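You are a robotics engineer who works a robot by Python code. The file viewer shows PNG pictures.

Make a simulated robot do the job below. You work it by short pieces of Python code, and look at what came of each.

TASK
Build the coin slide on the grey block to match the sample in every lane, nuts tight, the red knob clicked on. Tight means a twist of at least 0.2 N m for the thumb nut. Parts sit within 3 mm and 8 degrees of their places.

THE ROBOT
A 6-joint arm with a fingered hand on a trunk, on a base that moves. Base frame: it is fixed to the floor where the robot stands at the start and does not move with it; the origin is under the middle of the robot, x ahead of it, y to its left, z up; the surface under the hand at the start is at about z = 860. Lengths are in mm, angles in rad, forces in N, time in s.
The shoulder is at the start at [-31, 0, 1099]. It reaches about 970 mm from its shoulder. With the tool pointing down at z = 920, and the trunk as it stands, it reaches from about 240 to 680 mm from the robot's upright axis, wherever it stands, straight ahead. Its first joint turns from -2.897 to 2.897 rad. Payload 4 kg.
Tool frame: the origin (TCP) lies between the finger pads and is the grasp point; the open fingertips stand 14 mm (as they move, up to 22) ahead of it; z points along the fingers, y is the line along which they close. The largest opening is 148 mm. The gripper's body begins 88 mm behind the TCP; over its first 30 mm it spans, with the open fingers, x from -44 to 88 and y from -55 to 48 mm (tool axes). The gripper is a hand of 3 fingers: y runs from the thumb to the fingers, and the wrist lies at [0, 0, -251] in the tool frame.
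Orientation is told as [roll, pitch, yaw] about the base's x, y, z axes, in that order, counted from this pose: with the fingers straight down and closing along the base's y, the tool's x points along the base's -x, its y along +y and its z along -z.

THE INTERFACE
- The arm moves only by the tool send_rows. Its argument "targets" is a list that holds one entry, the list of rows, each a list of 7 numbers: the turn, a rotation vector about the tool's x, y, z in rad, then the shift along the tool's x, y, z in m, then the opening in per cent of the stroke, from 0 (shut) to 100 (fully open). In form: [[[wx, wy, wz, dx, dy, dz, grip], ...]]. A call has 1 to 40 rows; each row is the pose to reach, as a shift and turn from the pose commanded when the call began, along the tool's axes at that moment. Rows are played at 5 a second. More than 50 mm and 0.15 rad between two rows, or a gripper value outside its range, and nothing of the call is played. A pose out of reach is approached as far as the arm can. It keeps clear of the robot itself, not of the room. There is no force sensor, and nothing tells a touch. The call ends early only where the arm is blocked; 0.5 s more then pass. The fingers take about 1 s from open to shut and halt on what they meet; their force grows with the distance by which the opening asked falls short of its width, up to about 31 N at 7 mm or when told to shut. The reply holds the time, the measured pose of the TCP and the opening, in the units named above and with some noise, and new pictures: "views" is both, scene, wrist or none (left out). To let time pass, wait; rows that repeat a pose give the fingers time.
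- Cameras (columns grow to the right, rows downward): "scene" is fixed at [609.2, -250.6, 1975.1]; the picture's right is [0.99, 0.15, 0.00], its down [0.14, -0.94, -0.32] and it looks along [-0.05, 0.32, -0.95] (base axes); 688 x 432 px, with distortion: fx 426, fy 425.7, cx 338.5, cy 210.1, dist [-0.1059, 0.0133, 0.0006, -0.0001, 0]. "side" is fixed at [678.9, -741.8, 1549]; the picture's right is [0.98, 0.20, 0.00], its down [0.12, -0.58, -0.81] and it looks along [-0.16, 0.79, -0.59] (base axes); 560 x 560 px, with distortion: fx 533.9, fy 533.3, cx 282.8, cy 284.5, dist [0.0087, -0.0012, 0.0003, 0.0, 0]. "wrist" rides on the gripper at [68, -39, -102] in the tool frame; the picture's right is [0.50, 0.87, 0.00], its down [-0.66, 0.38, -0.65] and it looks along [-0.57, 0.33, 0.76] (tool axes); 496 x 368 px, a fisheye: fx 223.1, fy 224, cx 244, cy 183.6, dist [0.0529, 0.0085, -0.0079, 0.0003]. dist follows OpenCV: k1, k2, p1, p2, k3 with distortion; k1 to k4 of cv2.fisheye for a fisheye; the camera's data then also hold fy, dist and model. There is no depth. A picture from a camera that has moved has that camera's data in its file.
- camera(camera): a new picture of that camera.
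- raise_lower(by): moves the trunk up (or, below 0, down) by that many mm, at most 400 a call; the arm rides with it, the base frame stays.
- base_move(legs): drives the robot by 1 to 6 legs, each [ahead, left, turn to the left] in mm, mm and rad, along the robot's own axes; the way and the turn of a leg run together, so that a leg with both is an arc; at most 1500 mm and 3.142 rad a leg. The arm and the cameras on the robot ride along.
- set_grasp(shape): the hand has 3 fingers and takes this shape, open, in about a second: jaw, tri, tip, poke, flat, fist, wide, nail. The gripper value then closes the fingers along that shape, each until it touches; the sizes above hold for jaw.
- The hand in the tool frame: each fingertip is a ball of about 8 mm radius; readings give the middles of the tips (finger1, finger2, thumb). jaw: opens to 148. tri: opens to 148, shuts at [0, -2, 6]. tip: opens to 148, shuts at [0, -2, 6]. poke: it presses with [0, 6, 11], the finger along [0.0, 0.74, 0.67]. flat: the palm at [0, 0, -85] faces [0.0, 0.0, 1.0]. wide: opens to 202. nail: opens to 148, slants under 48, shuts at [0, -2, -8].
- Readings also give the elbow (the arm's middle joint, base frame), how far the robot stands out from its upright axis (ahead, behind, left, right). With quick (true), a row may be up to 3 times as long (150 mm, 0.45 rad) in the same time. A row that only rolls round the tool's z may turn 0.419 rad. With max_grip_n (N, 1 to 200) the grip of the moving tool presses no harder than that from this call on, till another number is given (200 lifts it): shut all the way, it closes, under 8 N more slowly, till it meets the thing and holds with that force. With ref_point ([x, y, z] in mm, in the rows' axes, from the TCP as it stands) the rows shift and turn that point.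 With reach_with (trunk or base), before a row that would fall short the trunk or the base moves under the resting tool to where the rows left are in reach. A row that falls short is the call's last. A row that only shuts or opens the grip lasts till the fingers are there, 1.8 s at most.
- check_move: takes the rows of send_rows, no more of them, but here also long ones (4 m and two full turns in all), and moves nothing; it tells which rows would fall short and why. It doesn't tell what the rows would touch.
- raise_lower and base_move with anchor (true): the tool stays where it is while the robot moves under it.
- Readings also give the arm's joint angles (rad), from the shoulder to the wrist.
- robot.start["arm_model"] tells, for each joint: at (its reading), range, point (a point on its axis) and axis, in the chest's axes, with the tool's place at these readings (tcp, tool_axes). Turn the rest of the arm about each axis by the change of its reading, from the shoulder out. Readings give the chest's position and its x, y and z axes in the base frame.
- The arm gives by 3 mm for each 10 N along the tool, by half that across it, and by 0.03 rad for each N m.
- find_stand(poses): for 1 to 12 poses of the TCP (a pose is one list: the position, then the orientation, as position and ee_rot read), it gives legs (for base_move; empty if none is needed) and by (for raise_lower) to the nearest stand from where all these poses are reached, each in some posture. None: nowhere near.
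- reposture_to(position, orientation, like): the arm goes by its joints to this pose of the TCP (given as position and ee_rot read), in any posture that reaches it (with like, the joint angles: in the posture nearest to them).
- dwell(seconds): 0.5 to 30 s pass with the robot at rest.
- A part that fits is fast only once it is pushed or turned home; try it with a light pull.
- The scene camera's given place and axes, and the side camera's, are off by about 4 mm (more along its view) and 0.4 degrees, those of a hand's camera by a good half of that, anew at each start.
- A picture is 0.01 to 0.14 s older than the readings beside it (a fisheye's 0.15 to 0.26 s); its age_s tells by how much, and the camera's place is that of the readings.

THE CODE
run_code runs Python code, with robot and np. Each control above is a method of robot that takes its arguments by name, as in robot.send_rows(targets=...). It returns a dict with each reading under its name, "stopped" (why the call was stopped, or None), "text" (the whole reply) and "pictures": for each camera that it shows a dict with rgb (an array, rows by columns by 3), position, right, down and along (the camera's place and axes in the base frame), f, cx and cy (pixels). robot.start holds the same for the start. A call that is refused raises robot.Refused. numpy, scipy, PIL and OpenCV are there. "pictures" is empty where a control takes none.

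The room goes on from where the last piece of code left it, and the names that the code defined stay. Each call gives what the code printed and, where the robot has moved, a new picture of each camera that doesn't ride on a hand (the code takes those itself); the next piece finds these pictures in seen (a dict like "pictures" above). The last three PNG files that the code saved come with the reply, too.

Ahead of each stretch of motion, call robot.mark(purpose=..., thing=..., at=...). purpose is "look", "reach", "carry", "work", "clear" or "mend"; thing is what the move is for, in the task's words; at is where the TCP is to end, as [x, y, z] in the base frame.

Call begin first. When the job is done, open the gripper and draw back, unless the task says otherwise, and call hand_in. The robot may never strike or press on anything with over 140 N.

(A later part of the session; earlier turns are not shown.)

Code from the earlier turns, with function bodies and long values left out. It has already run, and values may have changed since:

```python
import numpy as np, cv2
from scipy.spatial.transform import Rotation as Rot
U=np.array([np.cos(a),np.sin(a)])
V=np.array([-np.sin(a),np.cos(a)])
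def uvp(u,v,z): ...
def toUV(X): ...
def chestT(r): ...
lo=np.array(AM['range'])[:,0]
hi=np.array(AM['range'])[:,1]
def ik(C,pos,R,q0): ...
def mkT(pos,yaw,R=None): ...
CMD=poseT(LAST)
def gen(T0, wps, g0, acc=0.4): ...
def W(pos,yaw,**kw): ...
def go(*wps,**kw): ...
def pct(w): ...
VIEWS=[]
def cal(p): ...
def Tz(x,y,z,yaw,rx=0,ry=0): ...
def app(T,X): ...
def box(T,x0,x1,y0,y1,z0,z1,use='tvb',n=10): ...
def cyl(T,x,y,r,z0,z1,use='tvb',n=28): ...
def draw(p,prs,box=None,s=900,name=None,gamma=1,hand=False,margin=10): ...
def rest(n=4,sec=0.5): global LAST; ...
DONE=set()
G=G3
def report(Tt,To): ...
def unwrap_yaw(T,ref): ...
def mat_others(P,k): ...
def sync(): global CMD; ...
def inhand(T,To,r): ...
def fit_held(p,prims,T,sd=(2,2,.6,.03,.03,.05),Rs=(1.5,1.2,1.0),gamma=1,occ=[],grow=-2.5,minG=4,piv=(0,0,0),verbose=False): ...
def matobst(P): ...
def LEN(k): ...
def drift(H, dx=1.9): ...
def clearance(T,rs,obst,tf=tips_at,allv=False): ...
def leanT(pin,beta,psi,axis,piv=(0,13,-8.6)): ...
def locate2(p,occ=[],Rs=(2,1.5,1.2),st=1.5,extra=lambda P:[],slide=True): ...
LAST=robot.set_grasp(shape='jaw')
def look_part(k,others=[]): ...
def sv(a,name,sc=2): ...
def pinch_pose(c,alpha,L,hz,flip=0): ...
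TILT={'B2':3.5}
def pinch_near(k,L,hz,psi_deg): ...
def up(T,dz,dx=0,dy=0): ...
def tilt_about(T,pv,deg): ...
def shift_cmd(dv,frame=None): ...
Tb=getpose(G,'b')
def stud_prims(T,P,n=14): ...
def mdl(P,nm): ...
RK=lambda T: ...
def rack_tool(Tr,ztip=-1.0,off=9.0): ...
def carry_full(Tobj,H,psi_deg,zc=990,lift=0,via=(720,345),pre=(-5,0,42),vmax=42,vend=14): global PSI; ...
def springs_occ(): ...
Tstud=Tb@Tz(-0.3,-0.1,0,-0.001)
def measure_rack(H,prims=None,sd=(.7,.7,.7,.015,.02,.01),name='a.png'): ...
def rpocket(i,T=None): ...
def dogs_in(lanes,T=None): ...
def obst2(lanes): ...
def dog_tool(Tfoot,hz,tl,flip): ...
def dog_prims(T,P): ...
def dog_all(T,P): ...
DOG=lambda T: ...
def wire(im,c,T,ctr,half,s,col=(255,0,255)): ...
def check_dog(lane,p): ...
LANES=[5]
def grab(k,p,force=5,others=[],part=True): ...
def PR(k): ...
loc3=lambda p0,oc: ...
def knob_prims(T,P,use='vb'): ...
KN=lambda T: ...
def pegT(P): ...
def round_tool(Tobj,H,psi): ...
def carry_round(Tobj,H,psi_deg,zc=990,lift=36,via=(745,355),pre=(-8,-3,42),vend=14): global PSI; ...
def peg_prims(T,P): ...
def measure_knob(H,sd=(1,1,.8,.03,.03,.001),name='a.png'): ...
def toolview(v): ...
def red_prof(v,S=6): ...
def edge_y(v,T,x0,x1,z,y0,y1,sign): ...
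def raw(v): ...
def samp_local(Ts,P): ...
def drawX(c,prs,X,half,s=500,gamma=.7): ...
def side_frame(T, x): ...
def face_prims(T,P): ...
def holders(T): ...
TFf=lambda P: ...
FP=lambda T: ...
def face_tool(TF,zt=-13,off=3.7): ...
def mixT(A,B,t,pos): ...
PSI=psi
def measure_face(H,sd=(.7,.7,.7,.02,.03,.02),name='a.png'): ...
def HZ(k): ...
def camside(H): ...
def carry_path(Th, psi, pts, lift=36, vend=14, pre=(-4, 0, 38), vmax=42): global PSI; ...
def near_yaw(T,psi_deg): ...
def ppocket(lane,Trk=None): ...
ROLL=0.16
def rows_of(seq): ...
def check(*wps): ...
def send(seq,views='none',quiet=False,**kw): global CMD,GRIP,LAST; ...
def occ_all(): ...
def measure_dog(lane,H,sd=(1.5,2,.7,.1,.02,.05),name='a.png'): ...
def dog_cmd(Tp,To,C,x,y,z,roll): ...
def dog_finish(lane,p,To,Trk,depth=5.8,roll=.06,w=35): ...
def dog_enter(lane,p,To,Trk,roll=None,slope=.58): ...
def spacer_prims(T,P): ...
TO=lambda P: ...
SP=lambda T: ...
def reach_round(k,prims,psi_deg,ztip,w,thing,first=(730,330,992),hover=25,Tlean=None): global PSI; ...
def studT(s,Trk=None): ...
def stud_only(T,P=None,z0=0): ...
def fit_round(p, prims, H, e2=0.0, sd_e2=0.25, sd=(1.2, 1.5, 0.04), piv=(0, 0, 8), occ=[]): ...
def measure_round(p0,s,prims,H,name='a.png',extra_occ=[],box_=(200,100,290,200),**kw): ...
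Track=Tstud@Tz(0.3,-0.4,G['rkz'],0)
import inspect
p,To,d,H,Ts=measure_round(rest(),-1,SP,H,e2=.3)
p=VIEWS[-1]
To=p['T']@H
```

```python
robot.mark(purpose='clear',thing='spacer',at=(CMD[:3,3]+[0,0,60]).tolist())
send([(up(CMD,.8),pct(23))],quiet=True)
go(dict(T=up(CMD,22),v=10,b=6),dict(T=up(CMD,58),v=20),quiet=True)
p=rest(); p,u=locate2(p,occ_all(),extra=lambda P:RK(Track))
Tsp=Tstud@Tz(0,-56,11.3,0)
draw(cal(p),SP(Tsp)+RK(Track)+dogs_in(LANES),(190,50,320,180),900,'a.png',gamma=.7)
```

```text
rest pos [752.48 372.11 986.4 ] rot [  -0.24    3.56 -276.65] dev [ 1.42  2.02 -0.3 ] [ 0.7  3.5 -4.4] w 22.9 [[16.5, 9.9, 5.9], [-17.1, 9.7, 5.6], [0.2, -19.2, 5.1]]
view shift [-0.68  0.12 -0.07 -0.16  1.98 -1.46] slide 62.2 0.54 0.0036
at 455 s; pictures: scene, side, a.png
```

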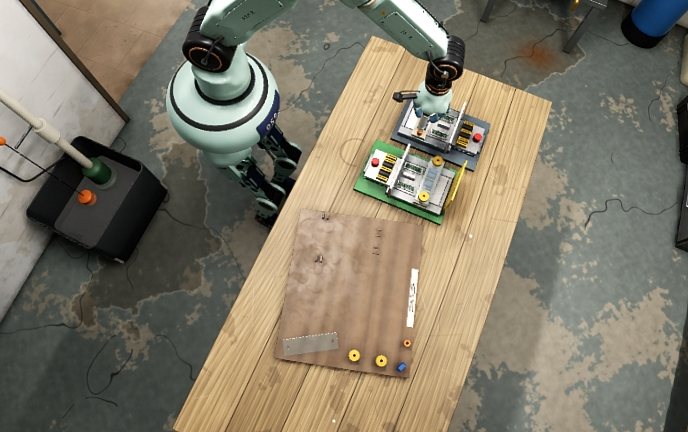

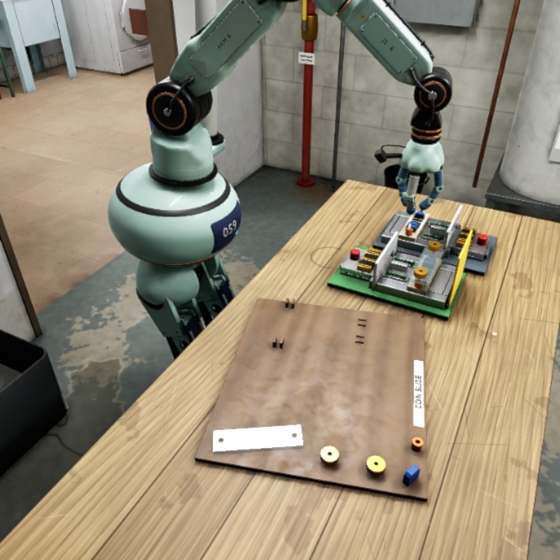

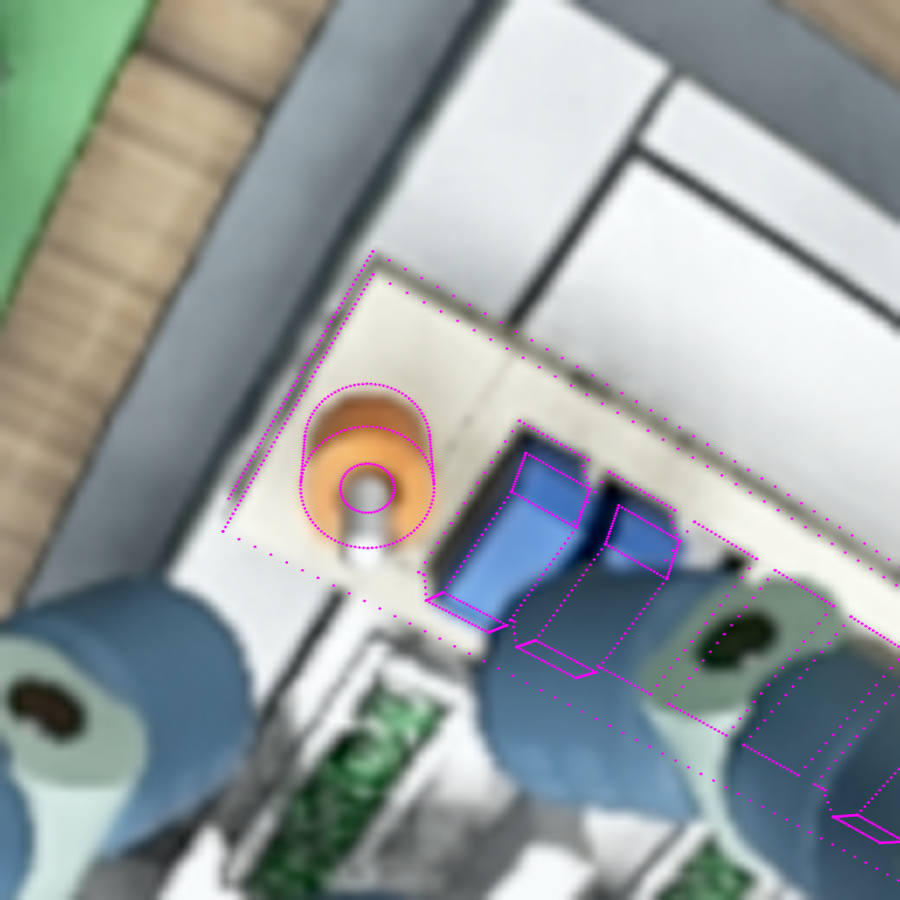

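```python
DONE.append('O2') if isinstance(DONE,list) else DONE.add('O2')
r=LAST; print({k:v for k,v in r.items() if k not in('pictures','text')})
print(DONE,TILT,{k:round(float(v),2) for k,v in G.items() if k[:2] in('D4','O1','n1','n2')}, LEN('D4'),HZ('D4'),ROLL)
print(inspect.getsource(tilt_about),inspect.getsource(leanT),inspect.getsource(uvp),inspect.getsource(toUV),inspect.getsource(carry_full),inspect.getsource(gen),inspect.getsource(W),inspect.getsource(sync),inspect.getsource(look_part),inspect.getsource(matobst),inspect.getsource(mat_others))
```

```text
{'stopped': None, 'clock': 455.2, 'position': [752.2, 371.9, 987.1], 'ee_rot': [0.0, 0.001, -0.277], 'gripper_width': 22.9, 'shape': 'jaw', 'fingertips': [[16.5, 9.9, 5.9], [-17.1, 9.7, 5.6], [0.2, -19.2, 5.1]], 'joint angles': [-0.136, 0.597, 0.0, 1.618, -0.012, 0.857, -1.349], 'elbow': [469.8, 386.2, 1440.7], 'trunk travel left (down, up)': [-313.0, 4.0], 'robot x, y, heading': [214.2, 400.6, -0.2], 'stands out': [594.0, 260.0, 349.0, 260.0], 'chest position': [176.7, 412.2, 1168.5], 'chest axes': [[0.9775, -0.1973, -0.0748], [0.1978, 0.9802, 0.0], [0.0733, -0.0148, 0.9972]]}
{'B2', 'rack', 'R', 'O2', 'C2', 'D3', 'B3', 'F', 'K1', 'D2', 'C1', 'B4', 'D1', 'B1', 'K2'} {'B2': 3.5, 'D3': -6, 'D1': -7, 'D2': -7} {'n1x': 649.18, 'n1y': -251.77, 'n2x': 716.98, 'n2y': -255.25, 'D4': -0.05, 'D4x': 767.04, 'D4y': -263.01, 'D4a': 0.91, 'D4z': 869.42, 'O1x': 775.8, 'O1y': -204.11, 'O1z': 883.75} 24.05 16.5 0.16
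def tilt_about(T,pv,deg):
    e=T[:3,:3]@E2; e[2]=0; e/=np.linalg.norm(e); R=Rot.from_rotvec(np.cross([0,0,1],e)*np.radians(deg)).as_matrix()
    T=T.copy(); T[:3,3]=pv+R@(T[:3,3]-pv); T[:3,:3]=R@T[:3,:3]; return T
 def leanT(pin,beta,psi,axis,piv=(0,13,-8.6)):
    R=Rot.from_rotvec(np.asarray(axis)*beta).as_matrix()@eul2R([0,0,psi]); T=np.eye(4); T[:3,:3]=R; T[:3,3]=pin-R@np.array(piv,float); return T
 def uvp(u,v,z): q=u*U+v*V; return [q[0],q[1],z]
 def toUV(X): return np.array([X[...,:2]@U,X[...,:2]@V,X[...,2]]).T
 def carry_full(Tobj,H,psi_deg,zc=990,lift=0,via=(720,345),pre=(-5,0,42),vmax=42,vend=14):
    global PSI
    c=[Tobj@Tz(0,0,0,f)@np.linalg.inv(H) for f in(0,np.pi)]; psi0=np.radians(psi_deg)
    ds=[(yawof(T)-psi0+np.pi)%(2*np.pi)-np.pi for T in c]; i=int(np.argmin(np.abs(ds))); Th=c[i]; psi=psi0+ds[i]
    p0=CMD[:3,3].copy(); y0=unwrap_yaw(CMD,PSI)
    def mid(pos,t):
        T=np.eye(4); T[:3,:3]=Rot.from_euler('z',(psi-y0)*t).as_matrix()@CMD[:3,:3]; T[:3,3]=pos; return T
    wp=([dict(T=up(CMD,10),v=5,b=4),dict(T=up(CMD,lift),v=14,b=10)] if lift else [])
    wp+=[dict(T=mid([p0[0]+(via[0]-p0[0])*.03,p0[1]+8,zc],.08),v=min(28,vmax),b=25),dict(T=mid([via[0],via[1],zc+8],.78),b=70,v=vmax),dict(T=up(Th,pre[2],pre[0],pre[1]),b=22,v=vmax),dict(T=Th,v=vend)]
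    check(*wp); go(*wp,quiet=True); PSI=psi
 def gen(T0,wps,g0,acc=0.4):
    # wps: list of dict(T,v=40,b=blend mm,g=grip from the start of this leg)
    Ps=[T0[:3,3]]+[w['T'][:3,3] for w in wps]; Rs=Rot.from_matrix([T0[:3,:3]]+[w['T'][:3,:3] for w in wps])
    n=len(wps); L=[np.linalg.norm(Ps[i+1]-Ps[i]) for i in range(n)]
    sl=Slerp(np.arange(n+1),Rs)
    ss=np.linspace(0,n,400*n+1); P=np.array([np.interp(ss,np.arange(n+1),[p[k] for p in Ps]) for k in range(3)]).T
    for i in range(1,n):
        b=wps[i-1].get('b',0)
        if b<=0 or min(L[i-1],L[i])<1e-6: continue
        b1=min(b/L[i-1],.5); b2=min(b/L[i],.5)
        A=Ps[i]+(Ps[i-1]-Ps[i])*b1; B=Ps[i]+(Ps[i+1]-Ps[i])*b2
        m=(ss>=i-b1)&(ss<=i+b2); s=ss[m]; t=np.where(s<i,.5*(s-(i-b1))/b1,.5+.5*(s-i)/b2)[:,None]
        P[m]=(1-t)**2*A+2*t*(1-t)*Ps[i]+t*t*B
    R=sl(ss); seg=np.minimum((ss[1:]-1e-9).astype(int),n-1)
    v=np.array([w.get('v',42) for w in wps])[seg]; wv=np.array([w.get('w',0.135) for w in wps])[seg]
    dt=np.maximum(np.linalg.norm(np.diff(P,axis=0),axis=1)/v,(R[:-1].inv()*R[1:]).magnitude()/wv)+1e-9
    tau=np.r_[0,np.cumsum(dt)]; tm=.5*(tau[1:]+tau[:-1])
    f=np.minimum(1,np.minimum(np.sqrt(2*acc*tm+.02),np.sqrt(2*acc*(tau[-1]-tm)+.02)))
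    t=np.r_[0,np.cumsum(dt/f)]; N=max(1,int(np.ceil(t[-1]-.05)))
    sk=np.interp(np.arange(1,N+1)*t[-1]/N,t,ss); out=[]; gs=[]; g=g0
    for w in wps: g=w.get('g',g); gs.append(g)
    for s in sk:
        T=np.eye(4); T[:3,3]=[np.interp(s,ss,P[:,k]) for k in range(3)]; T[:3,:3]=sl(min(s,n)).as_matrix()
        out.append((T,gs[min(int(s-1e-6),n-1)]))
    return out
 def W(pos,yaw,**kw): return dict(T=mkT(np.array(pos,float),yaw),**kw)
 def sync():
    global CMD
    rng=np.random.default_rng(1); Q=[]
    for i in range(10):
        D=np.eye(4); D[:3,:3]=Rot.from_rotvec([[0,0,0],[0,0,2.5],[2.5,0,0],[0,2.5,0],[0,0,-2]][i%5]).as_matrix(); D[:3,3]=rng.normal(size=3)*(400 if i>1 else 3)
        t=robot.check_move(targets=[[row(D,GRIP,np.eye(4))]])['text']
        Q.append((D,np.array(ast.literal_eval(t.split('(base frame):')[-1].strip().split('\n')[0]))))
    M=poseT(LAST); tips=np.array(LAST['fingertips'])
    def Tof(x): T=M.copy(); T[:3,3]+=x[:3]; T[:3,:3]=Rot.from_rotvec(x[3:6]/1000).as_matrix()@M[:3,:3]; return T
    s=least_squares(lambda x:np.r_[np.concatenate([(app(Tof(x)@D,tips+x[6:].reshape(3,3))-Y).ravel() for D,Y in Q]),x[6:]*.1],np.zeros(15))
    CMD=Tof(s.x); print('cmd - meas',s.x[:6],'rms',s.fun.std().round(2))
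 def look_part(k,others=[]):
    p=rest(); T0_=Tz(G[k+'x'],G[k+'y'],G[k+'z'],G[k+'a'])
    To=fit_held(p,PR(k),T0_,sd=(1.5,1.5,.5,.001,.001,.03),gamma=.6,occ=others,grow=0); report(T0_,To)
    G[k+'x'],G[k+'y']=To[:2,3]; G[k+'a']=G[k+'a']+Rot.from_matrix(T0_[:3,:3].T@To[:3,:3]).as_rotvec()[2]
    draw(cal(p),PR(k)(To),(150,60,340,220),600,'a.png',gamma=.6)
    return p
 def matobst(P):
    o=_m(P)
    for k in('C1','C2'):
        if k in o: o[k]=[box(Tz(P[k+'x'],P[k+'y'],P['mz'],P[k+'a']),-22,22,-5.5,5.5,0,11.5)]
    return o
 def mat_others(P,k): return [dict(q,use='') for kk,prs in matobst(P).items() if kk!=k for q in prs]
at 455 s; pictures: none, as the robot has not moved
```

```python
C0=chestT(LAST); b0=np.array(LAST['robot x, y, heading']); q0=LAST['joint angles']
def chest_at(u,v):
    C=C0.copy(); C[:2,3]+=np.array(uvp(u,v,0))[:2]-b0[:2]; return C
def reach(C,T,psi):
    az=np.arctan2(*(T[:2,3]-C[:2,3])[::-1])
    qq=np.array(q0,float); qq[0]=az+0.2; qq[6]=q0[6]+(qq[0]-q0[0])-(psi-(-0.277))
    q,e=ik(C,T[:3,3],T[:3,:3],qq); return q.round(2),round(e,1)
print(lo,hi)
k='D4'
for tl in(-15,-20,-25):
    TILT[k]=tl; Tg,psi,rc=pinch_near(k,LEN(k),HZ(k),-68)
    ob=matobst(G); ob.pop(k); ob['mat']=[box(Tz(700,-200,860,0),-200,200,-200,200,0,9.6)]
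    print('tilt',tl,np.degrees(psi),rc,clearance(Tg,[rc+4.5,rc,rc-6.5],ob,allv=True)[:3])
    for v in(170,200,230,260):
        C=chest_at(98,v); s=f' v {v} pick {reach(C,Tg,psi)} hov {reach(C,up(Tg,60),psi)[1]}'
        print(s)
        for fl in range(-3,4):
            Tf=rpocket(3)@Tz(0,0,-12,0); T,ps,rc2=dog_tool(Tf,HZ(k),tl,fl)
            if abs(np.degrees(ps)+136)<20 or abs(np.degrees(ps)-44)<20:
                print('     place',np.degrees(ps).round(),reach(C,T,ps),reach(C,up(T,50),ps)[1], clearance(T,[rc2+3,rc2,rc2-6.5],obst2(LANES),allv=True)[:3] if v==170 else '')
```

```text
[-2.86 -1.47  0.    0.03 -2.86 -2.01 -3.  ] [2.86 2.06 0.   2.57 2.86 2.01 3.  ]
tilt -15 -68.11326553990861 23.123556581986143 [(6.4, 'mat', 'T', 0, 27.6)]
 v 170 pick (array([ 0.36,  1.2 ,  0.  ,  0.71, -0.  ,  0.9 , -0.94]), np.float64(0.0)) hov 0.0
     place -136.0 (array([-0.68,  1.42,  0.  ,  0.21, -0.24,  1.62,  1.29]), np.float64(8.5)) 9.5 [(-10.2, 'dogs', 'F2', 0, 16.6), (-4.8, 'rack', 'T', 0, 23.1), (2.2, 'block', 'F2', 8, 26.1)]
     place 44.0 (array([-0.56,  1.03,  0.  ,  1.02,  0.22,  0.88, -2.11]), np.float64(0.0)) 0.0 [(-10.2, 'dogs', 'F2', 0, 16.6), (-9.3, 'block', 'F2', 7, 26.1), (-4.8, 'rack', 'T', 0, 23.1)]
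 v 200 pick (array([ 0.4 ,  1.26,  0.  ,  0.59,  0.01,  0.96, -0.99]), np.float64(0.0)) hov 0.0
     place -136.0 (array([-0.65,  1.27,  0.  ,  0.53, -0.24,  1.47,  1.3 ]), np.float64(0.0)) 0.0 
     place 44.0 (array([-0.53,  0.97,  0.  ,  1.14,  0.24,  0.84, -2.17]), np.float64(0.0)) 0.0 
 v 230 pick (array([ 0.44,  1.37,  0.  ,  0.37,  0.03,  1.08, -1.03]), np.float64(0.0)) hov 0.0
     place -136.0 (array([-0.62,  1.15,  0.  ,  0.77, -0.25,  1.34,  1.3 ]), np.float64(0.0)) 0.0 
     place 44.0 (array([-0.49,  0.92,  0.  ,  1.23,  0.26,  0.8 , -2.23]), np.float64(0.0)) 0.0 
 v 260 pick (array([ 0.48,  1.44,  0.  ,  0.21,  0.04,  1.14, -1.07]), np.float64(7.3)) hov 7.2
     place -136.0 (array([-0.58,  1.07,  0.  ,  0.93, -0.26,  1.25,  1.29]), np.float64(0.0)) 0.0 
     place 44.0 (array([-0.44,  0.88,  0.  ,  1.31,  0.28,  0.76, -2.3 ]), np.float64(0.0)) 0.0 
tilt -20 -68.11326553990861 23.123556581986143 [(6.3, 'mat', 'T', 0, 27.6)]
 v 170 pick (array([ 0.36,  1.12,  0.  ,  0.91, -0.02,  0.7 , -0.92]), np.float64(0.0)) hov 0.0
     place -136.0 (array([-0.7 ,  1.42,  0.  ,  0.21, -0.3 ,  1.65,  1.31]), np.float64(20.2)) 21.0 [(-7.8, 'dogs', 'F2', 0, 16.6), (-4.8, 'rack', 'T', 0, 23.1), (4.2, 'fin', 'F1', 3, 26.1)]
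     place 44.0 (array([-0.54,  0.99,  0.  ,  1.11,  0.35,  0.8 , -2.23]), np.float64(0.0)) 0.0 [(-7.8, 'dogs', 'F2', 0, 16.6), (-5.5, 'block', 'F2', 6, 26.1), (-4.8, 'rack', 'T', 0, 23.1)]
 v 200 pick (array([ 0.4 ,  1.16,  0.  ,  0.83,  0.01,  0.74, -0.98]), np.float64(0.0)) hov 0.0
     place -136.0 (array([-0.67,  1.43,  0.  ,  0.21, -0.3 ,  1.68,  1.28]), np.float64(4.3)) 5.1 
     place 44.0 (array([-0.5 ,  0.94,  0.  ,  1.21,  0.38,  0.77, -2.3 ]), np.float64(0.0)) 0.0 
 v 230 pick (array([ 0.44,  1.21,  0.  ,  0.72,  0.03,  0.8 , -1.03]), np.float64(0.0)) hov 0.0
     place -136.0 (array([-0.64,  1.23,  0.  ,  0.61, -0.31,  1.48,  1.31]), np.float64(0.0)) 0.0 
     place 44.0 (array([-0.46,  0.9 ,  0.  ,  1.29,  0.4 ,  0.74, -2.37]), np.float64(0.0)) 0.0 
 v 260 pick (array([ 0.48,  1.28,  0.  ,  0.58,  0.05,  0.87, -1.08]), np.float64(0.0)) hov 0.0
     place -136.0 (array([-0.61,  1.13,  0.  ,  0.82, -0.32,  1.37,  1.31]), np.float64(0.0)) 0.0 
     place 44.0 (array([-0.41,  0.87,  0.  ,  1.37,  0.43,  0.72, -2.44]), np.float64(0.0)) 0.0 
tilt -25 -68.11326553990861 23.123556581986143 [(6.2, 'mat', 'T', 0, 27.6)]
 v 170 pick (array([ 0.36,  1.06,  0.  ,  1.06, -0.05,  0.52, -0.89]), np.float64(0.0)) hov 0.0
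     place -136.0 (array([-0.72,  1.43,  0.  ,  0.21, -0.36,  1.69,  1.32]), np.float64(32.0)) 32.5 [(-5.5, 'dogs', 'F2', 0, 16.6), (-4.7, 'rack', 'T', 0, 23.1), (4.3, 'fin', 'F1', 3, 26.1)]
     place 44.0 (array([-0.51,  0.97,  0.  ,  1.18,  0.49,  0.74, -2.38]), np.float64(0.0)) 0.0 [(-5.5, 'dogs', 'F2', 0, 16.6), (-4.7, 'rack', 'T', 0, 23.1), (-1.7, 'block', 'F2', 5, 26.1)]
 v 200 pick (array([ 0.4 ,  1.09,  0.  ,  0.99, -0.01,  0.55, -0.97]), np.float64(0.0)) hov 0.0
     place -136.0 (array([-0.69,  1.43,  0.  ,  0.21, -0.36,  1.71,  1.29]), np.float64(15.7)) 16.2 
     place 44.0 (array([-0.47,  0.93,  0.  ,  1.27,  0.53,  0.72, -2.46]), np.float64(0.0)) 0.0 
 v 230 pick (array([ 0.44,  1.13,  0.  ,  0.91,  0.03,  0.6 , -1.03]), np.float64(0.0)) hov 0.0
     place -136.0 (array([-0.66,  1.42,  0.  ,  0.24, -0.37,  1.72,  1.27]), np.float64(0.0)) 0.3 
     place 44.0 (array([-0.43,  0.89,  0.  ,  1.35,  0.56,  0.7 , -2.53]), np.float64(0.0)) 0.0 
 v 260 pick (array([ 0.48,  1.17,  0.  ,  0.82,  0.06,  0.65, -1.09]), np.float64(0.0)) hov 0.0
     place -136.0 (array([-0.63,  1.21,  0.  ,  0.68, -0.37,  1.49,  1.32]), np.float64(0.0)) 0.0 
     place 44.0 (array([-0.38,  0.86,  0.  ,  1.42,  0.59,  0.69, -2.61]), np.float64(0.0)) 0.0
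at 455 s; pictures: none, as the robot has not moved
```

```python
ob2=obst2(LANES); ob2['spacer']=[cyl(Tstud,0,-56,8,11.3,25.6,'')]
for tl in(-22,-25,-28,-31):
  for hz in(16.5,18):
    for fl in range(-3,4):
        Tf=rpocket(3); T,ps,rc2=dog_tool(Tf,hz,tl,fl)
        if abs(np.degrees(ps)+136)<20:
            Hh=np.linalg.inv(T)@Tf; out=[]
            for (y,z,ro) in[(0,15,.16),(-1,-2.3,.16),(0,-5.8,.06),(0,-5.8,.03)]:
                Tt=Tf@Tz(0,y,z,0,ro,0)@np.linalg.inv(Hh)
                out.append((clearance(Tt,[rc2+2.5,rc2,rc2-6.5],ob2,allv=True)[:2],reach(chest_at(98,250),Tt,ps)[0][3]))
            print(tl,hz); [print('   ',o) for o in out[1:]]
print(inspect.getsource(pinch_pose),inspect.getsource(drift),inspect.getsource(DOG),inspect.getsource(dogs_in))
```

```text
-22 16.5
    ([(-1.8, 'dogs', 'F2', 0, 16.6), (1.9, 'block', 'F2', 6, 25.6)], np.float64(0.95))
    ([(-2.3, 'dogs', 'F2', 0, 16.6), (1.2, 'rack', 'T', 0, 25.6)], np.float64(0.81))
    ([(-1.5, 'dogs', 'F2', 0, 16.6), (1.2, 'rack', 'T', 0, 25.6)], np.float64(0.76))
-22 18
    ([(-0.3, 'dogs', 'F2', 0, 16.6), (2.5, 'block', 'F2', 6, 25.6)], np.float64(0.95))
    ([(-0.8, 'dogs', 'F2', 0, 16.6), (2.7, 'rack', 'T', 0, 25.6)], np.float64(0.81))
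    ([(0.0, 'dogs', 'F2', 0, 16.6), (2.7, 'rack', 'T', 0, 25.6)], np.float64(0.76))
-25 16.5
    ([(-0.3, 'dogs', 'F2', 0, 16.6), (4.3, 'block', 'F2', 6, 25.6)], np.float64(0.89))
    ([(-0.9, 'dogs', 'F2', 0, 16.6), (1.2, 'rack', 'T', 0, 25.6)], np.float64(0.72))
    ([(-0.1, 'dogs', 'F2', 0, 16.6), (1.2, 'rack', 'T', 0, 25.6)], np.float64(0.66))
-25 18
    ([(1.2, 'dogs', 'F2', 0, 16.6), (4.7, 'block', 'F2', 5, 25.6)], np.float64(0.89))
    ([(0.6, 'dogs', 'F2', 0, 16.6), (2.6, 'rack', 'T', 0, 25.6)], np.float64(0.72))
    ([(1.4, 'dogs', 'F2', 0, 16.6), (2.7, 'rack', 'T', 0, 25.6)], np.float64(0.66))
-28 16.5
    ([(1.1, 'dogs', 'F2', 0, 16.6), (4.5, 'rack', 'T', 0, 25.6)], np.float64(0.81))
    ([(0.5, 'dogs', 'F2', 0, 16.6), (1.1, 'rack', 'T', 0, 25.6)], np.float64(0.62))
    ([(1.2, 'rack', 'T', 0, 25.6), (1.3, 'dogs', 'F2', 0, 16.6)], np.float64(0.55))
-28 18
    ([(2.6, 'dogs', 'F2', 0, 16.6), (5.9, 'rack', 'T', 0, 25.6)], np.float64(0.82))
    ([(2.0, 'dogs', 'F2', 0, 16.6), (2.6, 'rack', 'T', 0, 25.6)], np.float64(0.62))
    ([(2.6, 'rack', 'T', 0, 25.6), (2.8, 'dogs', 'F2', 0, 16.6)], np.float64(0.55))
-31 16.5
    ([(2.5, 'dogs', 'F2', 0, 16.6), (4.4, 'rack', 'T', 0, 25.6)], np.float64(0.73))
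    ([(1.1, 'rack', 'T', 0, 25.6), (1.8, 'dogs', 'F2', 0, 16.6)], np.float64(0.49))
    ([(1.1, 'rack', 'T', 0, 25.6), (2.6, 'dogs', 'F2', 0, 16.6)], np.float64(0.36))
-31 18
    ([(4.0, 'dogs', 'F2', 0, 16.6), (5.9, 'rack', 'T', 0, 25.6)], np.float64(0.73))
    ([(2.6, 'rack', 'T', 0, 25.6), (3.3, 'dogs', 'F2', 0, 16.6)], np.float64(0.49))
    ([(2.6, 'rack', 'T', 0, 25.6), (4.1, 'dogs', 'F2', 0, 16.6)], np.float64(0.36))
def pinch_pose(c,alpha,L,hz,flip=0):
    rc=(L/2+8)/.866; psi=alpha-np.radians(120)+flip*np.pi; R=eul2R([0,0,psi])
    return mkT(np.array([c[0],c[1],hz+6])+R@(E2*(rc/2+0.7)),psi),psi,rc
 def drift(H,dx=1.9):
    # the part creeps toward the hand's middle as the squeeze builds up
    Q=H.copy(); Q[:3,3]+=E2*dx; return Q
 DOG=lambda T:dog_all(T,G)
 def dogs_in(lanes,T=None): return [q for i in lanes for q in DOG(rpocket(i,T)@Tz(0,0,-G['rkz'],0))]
at 455 s; pictures: none, as the robot has not moved
```

```python
def drive_to(u,v):
    global LAST
    b=np.array(LAST['robot x, y, heading']); d=np.array(uvp(u,v,0))[:2]-b[:2]; c,s=np.cos(b[2]),np.sin(b[2])
    r=robot.base_move(legs=[[float(d@[c,s]),float(d@[-s,c]),0.0]]); LAST=r
    print(r['stopped'],r['text'][:200]); b=np.array(r['robot x, y, heading']); print('base uv',b[:2]@U,b[:2]@V,b[2],'tcp',r['position'])
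    sync(); return r
k='D4'; TILT[k]=-28
Tg,psi,rc=pinch_near(k,LEN(k),17.5,-68)
def corner_obst():
    o={'mat':[box(Tz(700,-200,860,0),-200,200,-200,200,0,9.6)]}
    for n in('n1','n2'):
        if n not in DONE: o[n]=[cyl(Tz(G[n+'x'],G[n+'y'],869.6,0),0,0,13.6,0,14.5,'')]
    if 'O1' not in DONE: o['O1']=[cyl(Tz(G['O1x'],G['O1y'],869.6,0),0,0,8,0,14.3,'')]
    return o
print(clearance(Tg,[rc+4.5,rc,rc-6.5],corner_obst(),allv=True), reach(chest_at(98,260),Tg,psi))
robot.mark(purpose='reach',thing='blue dog',at=Tg[:3,3].tolist())
r=drive_to(98,260)
```

```text
[(7.1, 'mat', 'T', 0, 27.6), (7.8, 'O1', 'F1', 8, 27.6), (13.7, 'n2', 'T', 6, 27.6), (52.0, 'n1', 'T', 18, 27.6)] (array([ 0.48,  1.13,  0.  ,  0.92,  0.07,  0.54, -1.1 ]), np.float64(0.0))
None clock: 457.5
position: [701.4, 201.8, 986.5]
ee_rot: [0.0, 0.004, -0.274]
gripper_width: 22.9
shape: jaw
fingertips: [[16.5, 9.9, 5.9], [-17.1, 9.7, 5.6], [0.2, -19.2, 5.1]]
joint angles: [-0.136, 0.5
base uv 95.28442886645405 262.58851386835954 -0.194 tcp [701.4, 201.8, 986.5]
cmd - meas [-0.83 -0.04 -0.19  0.72 -0.27  0.33] rms 0.23
at 458 s; pictures: scene, side
```

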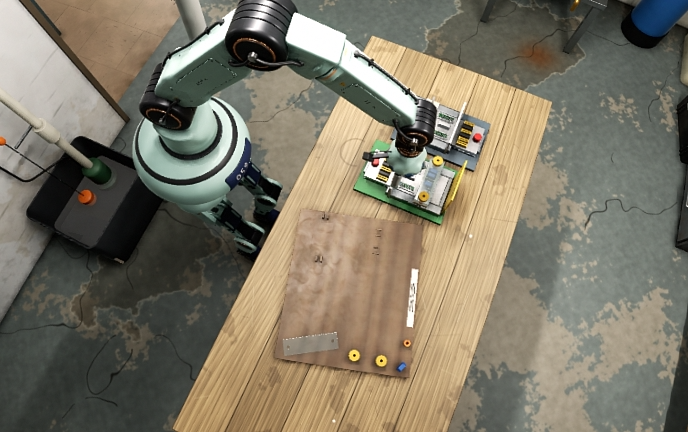

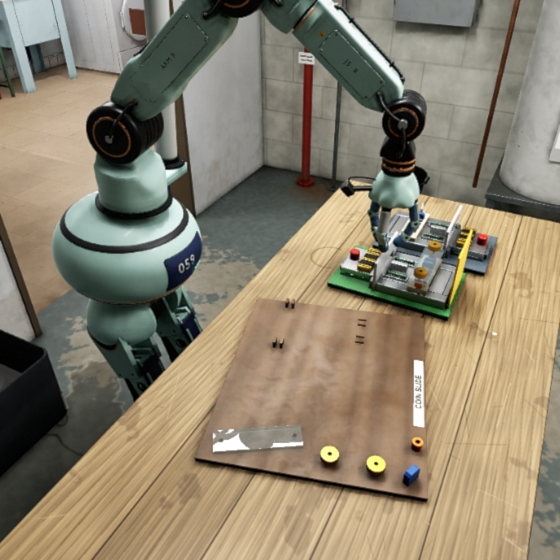

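```python
def HZ(k): return 17.5
k='D4'; PSI=unwrap_yaw(CMD,PSI); Tg,psi,rc=pinch_near(k,LEN(k),HZ(k),-68); pg=Tg[:3,3]; y0=PSI; f=lambda t:y0+(psi-y0)*t
def tl_at(pos,ps,deg):
    T=mkT(np.array(pos,float),ps); return tilt_about(T,np.array(pos,float),deg)
wp=[dict(T=tl_at([700,50,985],f(.35),-6),b=70,g=pct(2*(rc+4.5)-16)),dict(T=tl_at([740,-205,965],f(.92),-24),b=50),dict(T=up(Tg,50),b=18),dict(T=up(Tg,27),v=16)]
check(*wp); robot.mark(purpose='reach',thing='blue dog',at=pg.tolist()); go(*wp,quiet=True); PSI=psi
oth=[dict(q,use='') for kk,prs in corner_obst().items() if kk!='mat' for q in prs]
Wp=look_part(k,oth)
sv(cal(Wp)['rgb'] if 'rgb' in cal(Wp) else Wp['rgb'],'b.png') if False else None
print(Wp.keys())
```

```text
rest pos [ 776.1  -269.1   923.72] rot [  261.72  -416.08 -1243.62] dev [ 2.76 -1.15 -1.26] [ 3.  -0.8  1.4] w 38.3 [[24.1, 13.9, 5.2], [-24.5, 13.5, 6.3], [-0.1, -26.7, 6.0]]
part in target frame [ 0.52 -0.56 -0.21] roll,pitch,yaw mrad [-0. -0.  8.]
dict_keys(['position', 'right', 'down', 'along', 'f', 'cx', 'cy', 'fy', 'dist', 'model', 'age_s', 'rgb', 'r', 'cmd', 'T'])
at 461 s; pictures: scene, side, a.png
```

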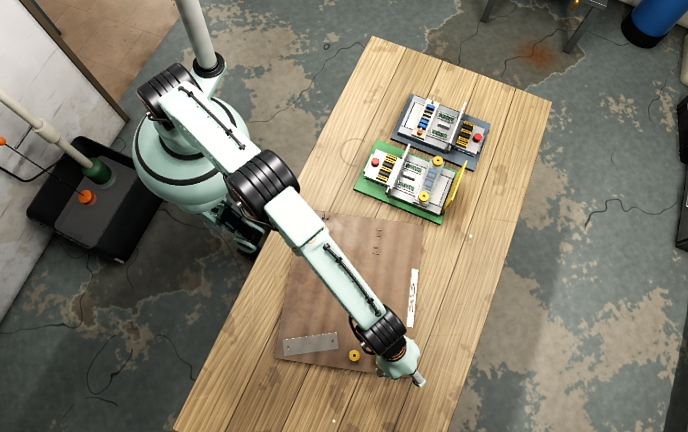

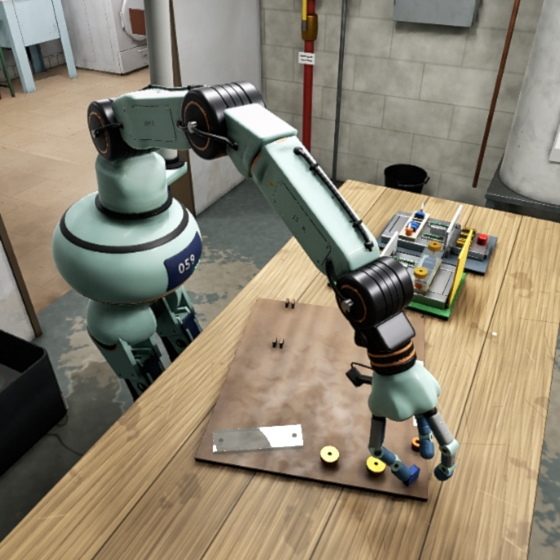

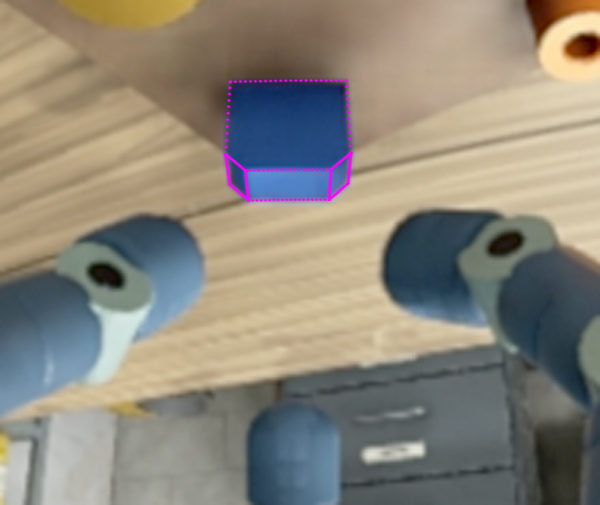

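```python
print({k_:round(float(v),2) for k_,v in G.items() if k_[0]=='d'})
W_nutA=Wp
from PIL import Image
Image.fromarray(np.clip(Wp['rgb'],0,255).astype(np.uint8)).resize((1240,920),Image.BICUBIC).save('b.png')
```

```text
{'dL': 24.05, 'dW': 9.55, 'dH': 24.0, 'dC': 3.95, 'dD': 4.1}
at 461 s; pictures: b.png
```

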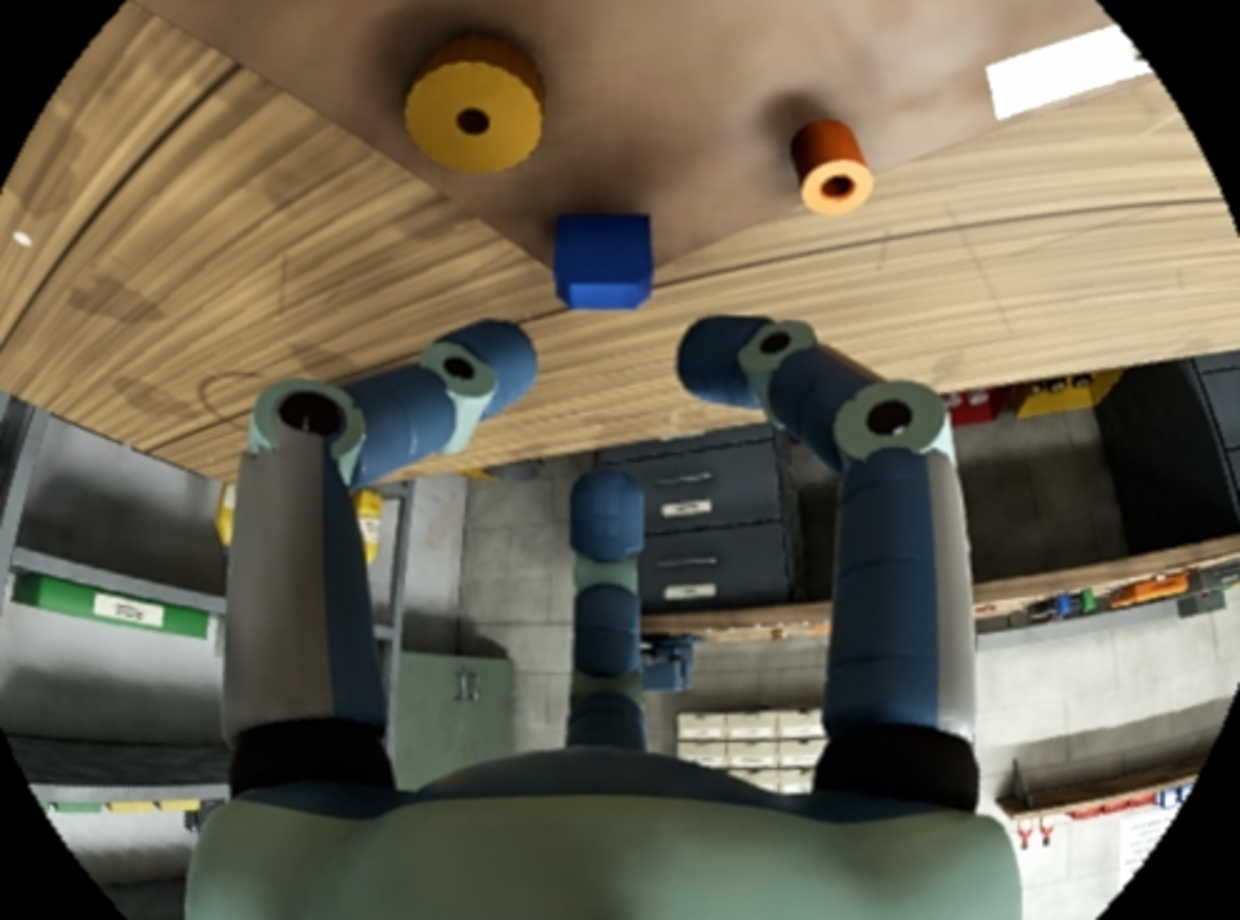

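```python
def HZ(k): return 17.2
H=grab(k,Wp,force=6,others=oth)
print(H)
q=rest(); To=fit_held(q,DOG,q['T']@H,sd=(1.,1.5,.7,.05,.02,.03),gamma=.6,piv=(0,0,17),grow=-4,minG=3); report(q['T']@H,To); inhand(q['T'],To,q['r'])
print('dog world',To[:3,3],Rot.from_matrix(To[:3,:3]).as_euler('xyz'))
draw(cal(q),DOG(To),(190,100,300,210),800,'a.png',gamma=.6)
```

```text
rest pos [ 771.64 -267.27  898.45] rot [  257.48  -423.98 -1235.4 ] dev [ 0.26 -0.58  0.47] [-2.7 -0.5  1.5] w 38.3 [[24.1, 13.9, 5.2], [-24.5, 13.5, 6.3], [-0.1, -26.7, 6.0]]
grasp error [ 2.39 -0.9  -0.88]
t 465.0 pos [774.0, -267.4, 898.1] dev [0.71 0.01 0.83] w 26.1 tips [[15.9, 12.0, 5.5], [-12.4, 6.8, 3.9], [-0.2, -19.5, 4.0]]
tips in part frame F1,F2,T [[18.2, -3.2, 19.8], [-0.4, -21.8, 31.7], [-17.2, -1.0, 20.5]]
[[ 0.5   0.77 -0.41 15.8 ]
 [ 0.87 -0.44  0.23 -8.34]
 [-0.   -0.47 -0.88 21.51]
 [ 0.    0.    0.    1.  ]]
rest pos [ 773.79 -267.54  897.96] rot [  257.1   -423.36 -1235.82] dev [ 0.51 -0.14  0.68] [-2.2  0.   0.9] w 23.7 [[15.4, 12.2, 5.7], [-10.8, 5.7, 1.3], [0.1, -20.4, 5.6]]
part in target frame [ 1.07 -2.16  0.61] roll,pitch,yaw mrad [ -9. -27. -30.]
tips in part frame F1,F2,T [[17.1, 0.6, 17.8], [-0.7, -15.1, 31.3], [-18.9, 2.2, 17.6]]
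dog world [ 772.06 -264.16  871.17] [-0.01 -0.03  0.88]
at 465 s; pictures: scene, side, a.png
```

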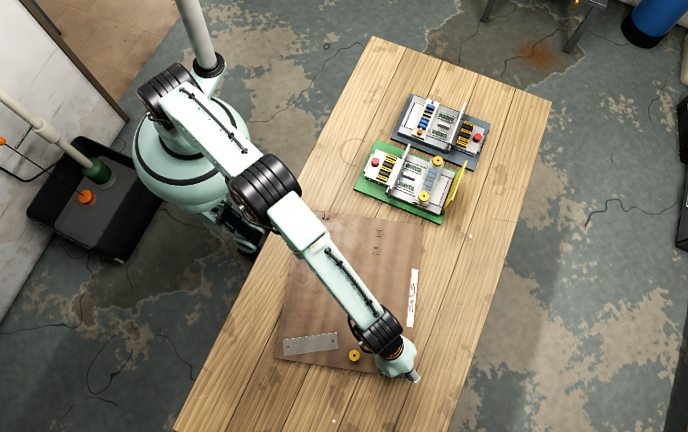

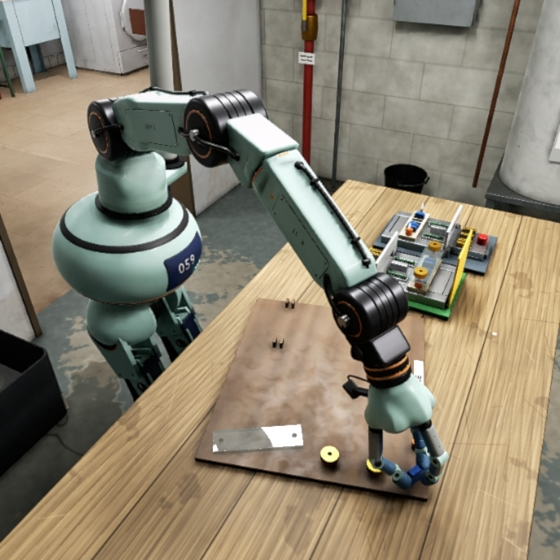

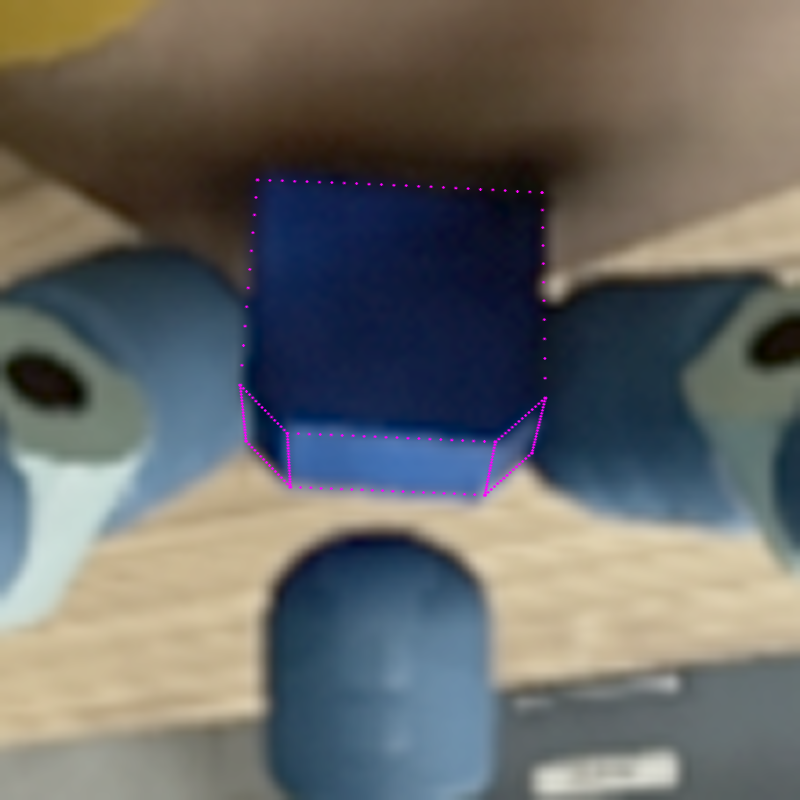

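```python
for sd in[(1.,1.5,.7,.15,.03,.04),(1.,2.5,1.5,.15,.03,.04)]:
    To=fit_held(q,DOG,q['T']@H,sd=sd,gamma=.6,piv=(0,0,17),grow=-4,minG=3); report(q['T']@H,To); inhand(q['T'],To,q['r'])
    print('dog world',To[:3,3],Rot.from_matrix(To[:3,:3]).as_euler('xyz'))
draw(cal(q),DOG(To),(190,100,300,210),800,'a.png',gamma=.5)
```

```text
part in target frame [ 1.3  -2.28  0.75] roll,pitch,yaw mrad [-36. -49. -41.]
tips in part frame F1,F2,T [[17.2, 0.5, 17.3], [-0.1, -15.9, 30.7], [-18.8, 1.6, 17.9]]
dog world [ 772.29 -264.05  871.32] [-0.04 -0.05  0.87]
part in target frame [ 1.29 -2.17  0.85] roll,pitch,yaw mrad [-38. -48. -41.]
tips in part frame F1,F2,T [[17.2, 0.3, 17.2], [-0.1, -16.0, 30.6], [-18.8, 1.5, 17.8]]
dog world [ 772.2  -264.    871.41] [-0.04 -0.05  0.87]
at 465 s; pictures: a.png
```

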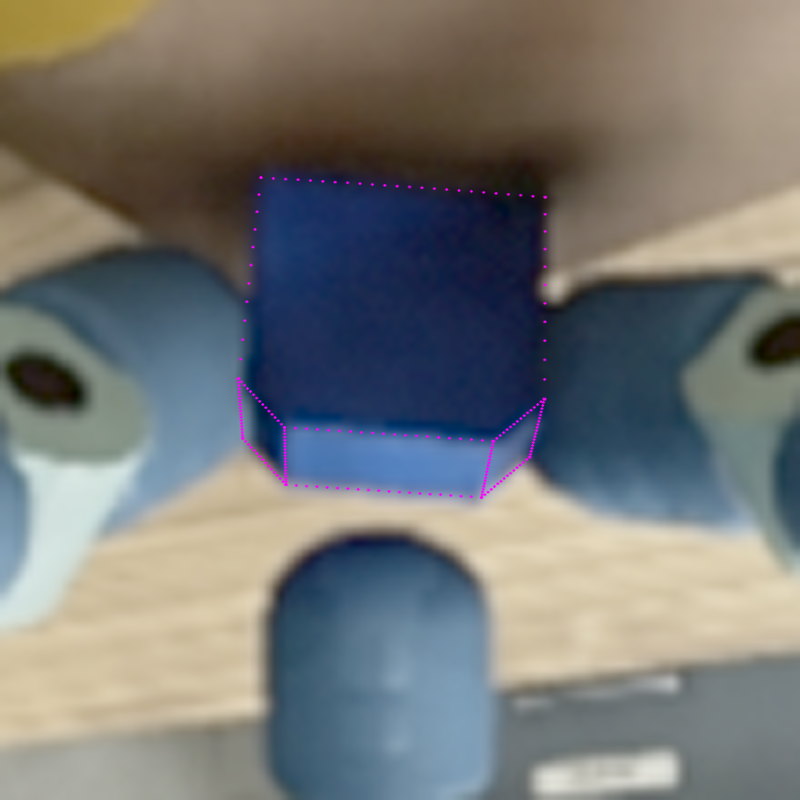

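```python
H=np.linalg.inv(q['T'])@To
def ppocket(lane,Trk=None): return rpocket(lane,Trk)
lane=3
Th=ppocket(lane)@Tz(0,1.5,17,0,ROLL,0)@np.linalg.inv(H)
psi=near_yaw(Th,-136); print(np.degrees(psi),Th[:3,3],clearance(Th,[23,16.6],ob2,allv=True))
robot.mark(purpose='carry',thing='blue dog',at=(Th[:3,3]-[0,0,23]).tolist())
carry_path(Th,psi,[(758,-215,985,.06,45),(735,60,1003,.5,90),(742,330,1003,.92,60)],lift=36,pre=(-4,-8,32))
p,To,d,e,Trk=measure_dog(lane,H)
```

```text
-133.11038920803048 [764.88 425.93 947.23] [(19.2, 'dogs', 'F2', 0, 16.6), (21.3, 'block', 'F2', 1, 23.0), (23.0, 'rack', 'F1', 0, 23.0), (24.6, 'fin', 'F1', 0, 23.0), (28.0, 'spacer', 'F2', 0, 23.0)]
rest pos [767.41 427.24 948.17] rot [  113.19  -274.04 -2320.77] dev [2.54 1.3  0.95] [-1.6 -1.6  3.1] w 24.0 [[17.2, 9.9, 5.7], [-10.8, 5.8, 1.8], [0.1, -20.4, 5.6]]
view shift [ 0.11  1.01 -0.92  0.35  1.6  -2.39] slide 62.64 0.93 0.0047
rack part in target frame [0.36 0.05 0.14] roll,pitch,yaw mrad [-1.  0. -4.]
 slip: part in target frame [-0.99  1.23 -0.62] roll,pitch,yaw mrad [-7. 13. 33.]
dog in pocket (y to camera) [ 0.53  5.67 16.47] [0.15 0.01 0.04]
tips in part frame F1,F2,T [[16.8, 0.8, 17.0], [-0.0, -17.8, 30.7], [-18.0, 0.7, 18.2]]
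at 472 s; pictures: scene, side, a.png
```

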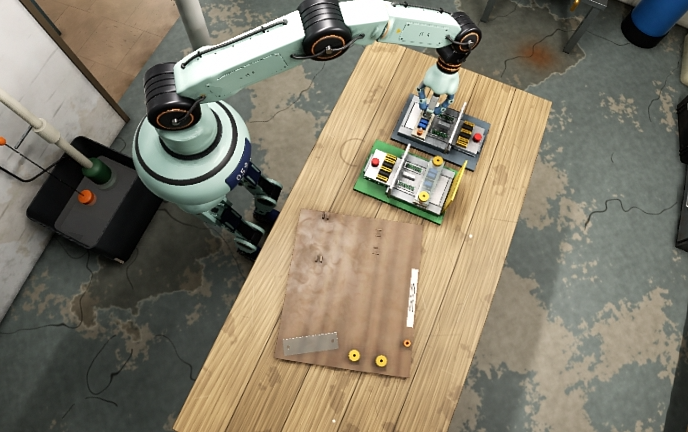

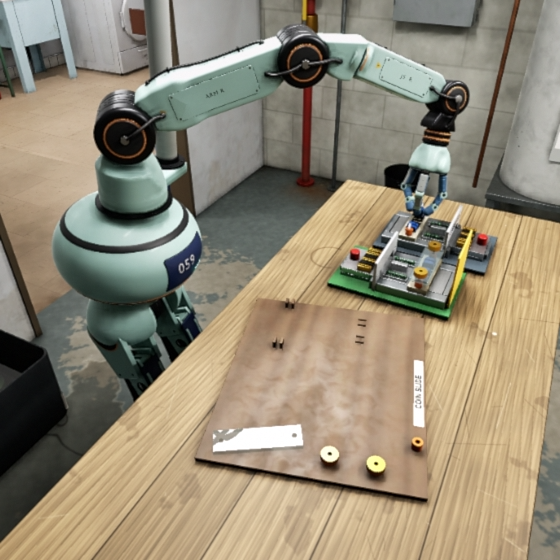

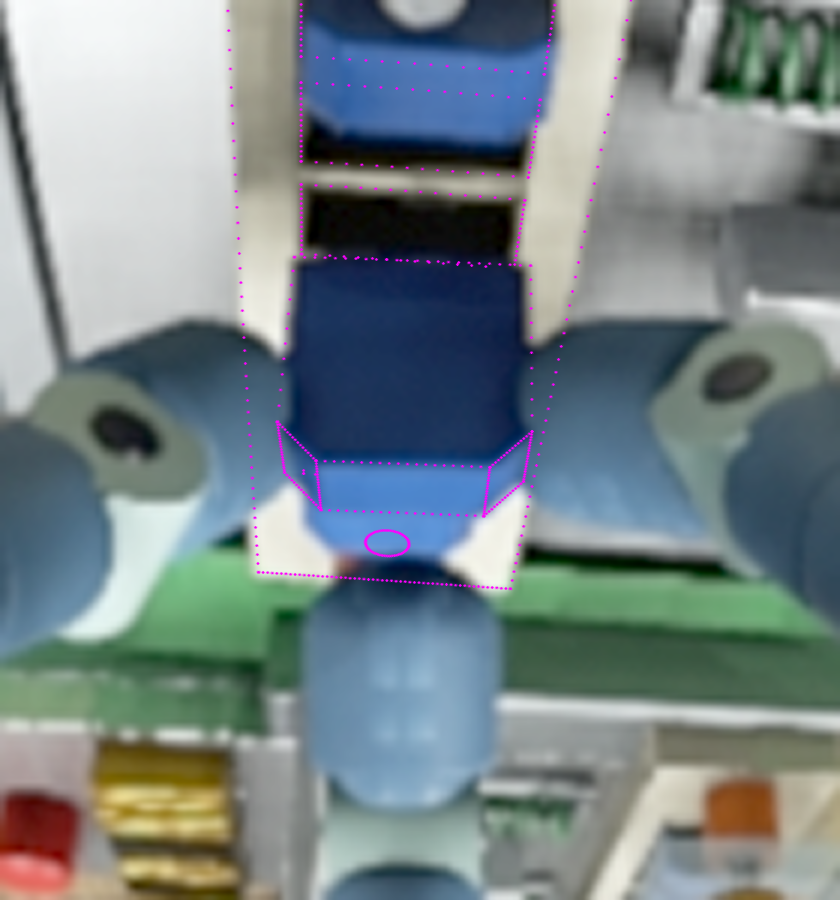

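```python
H=np.linalg.inv(p['T'])@To; Tp=ppocket(lane,Trk); C=CMD.copy()
go(dict(T=dog_cmd(Tp,To,C,0,3.8,8,ROLL),v=6,b=2),dict(T=dog_cmd(Tp,To,C,0,3.6,3.6,ROLL),v=4),quiet=True)
p,To,d,e,Trk=measure_dog(lane,H,sd=(1,1.5,.7,.06,.02,.03))
print('camera in pocket frame',app(np.linalg.inv(ppocket(lane,Trk)),np.array([cal(p)['position']])))
```

```text
rest pos [764.46 423.54 934.25] rot [  112.11  -264.79 -2360.81] dev [ 1.36 -0.59  0.01] [-0.   1.6  2. ] w 24.5 [[18.4, 9.4, 5.4], [-10.8, 5.8, 1.8], [0.1, -20.4, 5.6]]
view shift [-0.52  0.91 -0.02  0.83  1.58 -2.2 ] slide 62.62 0.88 0.0038
rack part in target frame [0.36 0.09 0.23] roll,pitch,yaw mrad [-0.  0. -5.]
 slip: part in target frame [0.03 0.41 0.13] roll,pitch,yaw mrad [-4. 18. 34.]
dog in pocket (y to camera) [-1.35  1.64  3.64] [0.16 0.02 0.04]
tips in part frame F1,F2,T [[16.6, 1.1, 16.8], [-1.2, -18.3, 30.5], [-18.3, 0.8, 17.8]]
camera in pocket frame [[  0.83  98.02 107.2 ]]
at 473 s; pictures: scene, side, a.png
```

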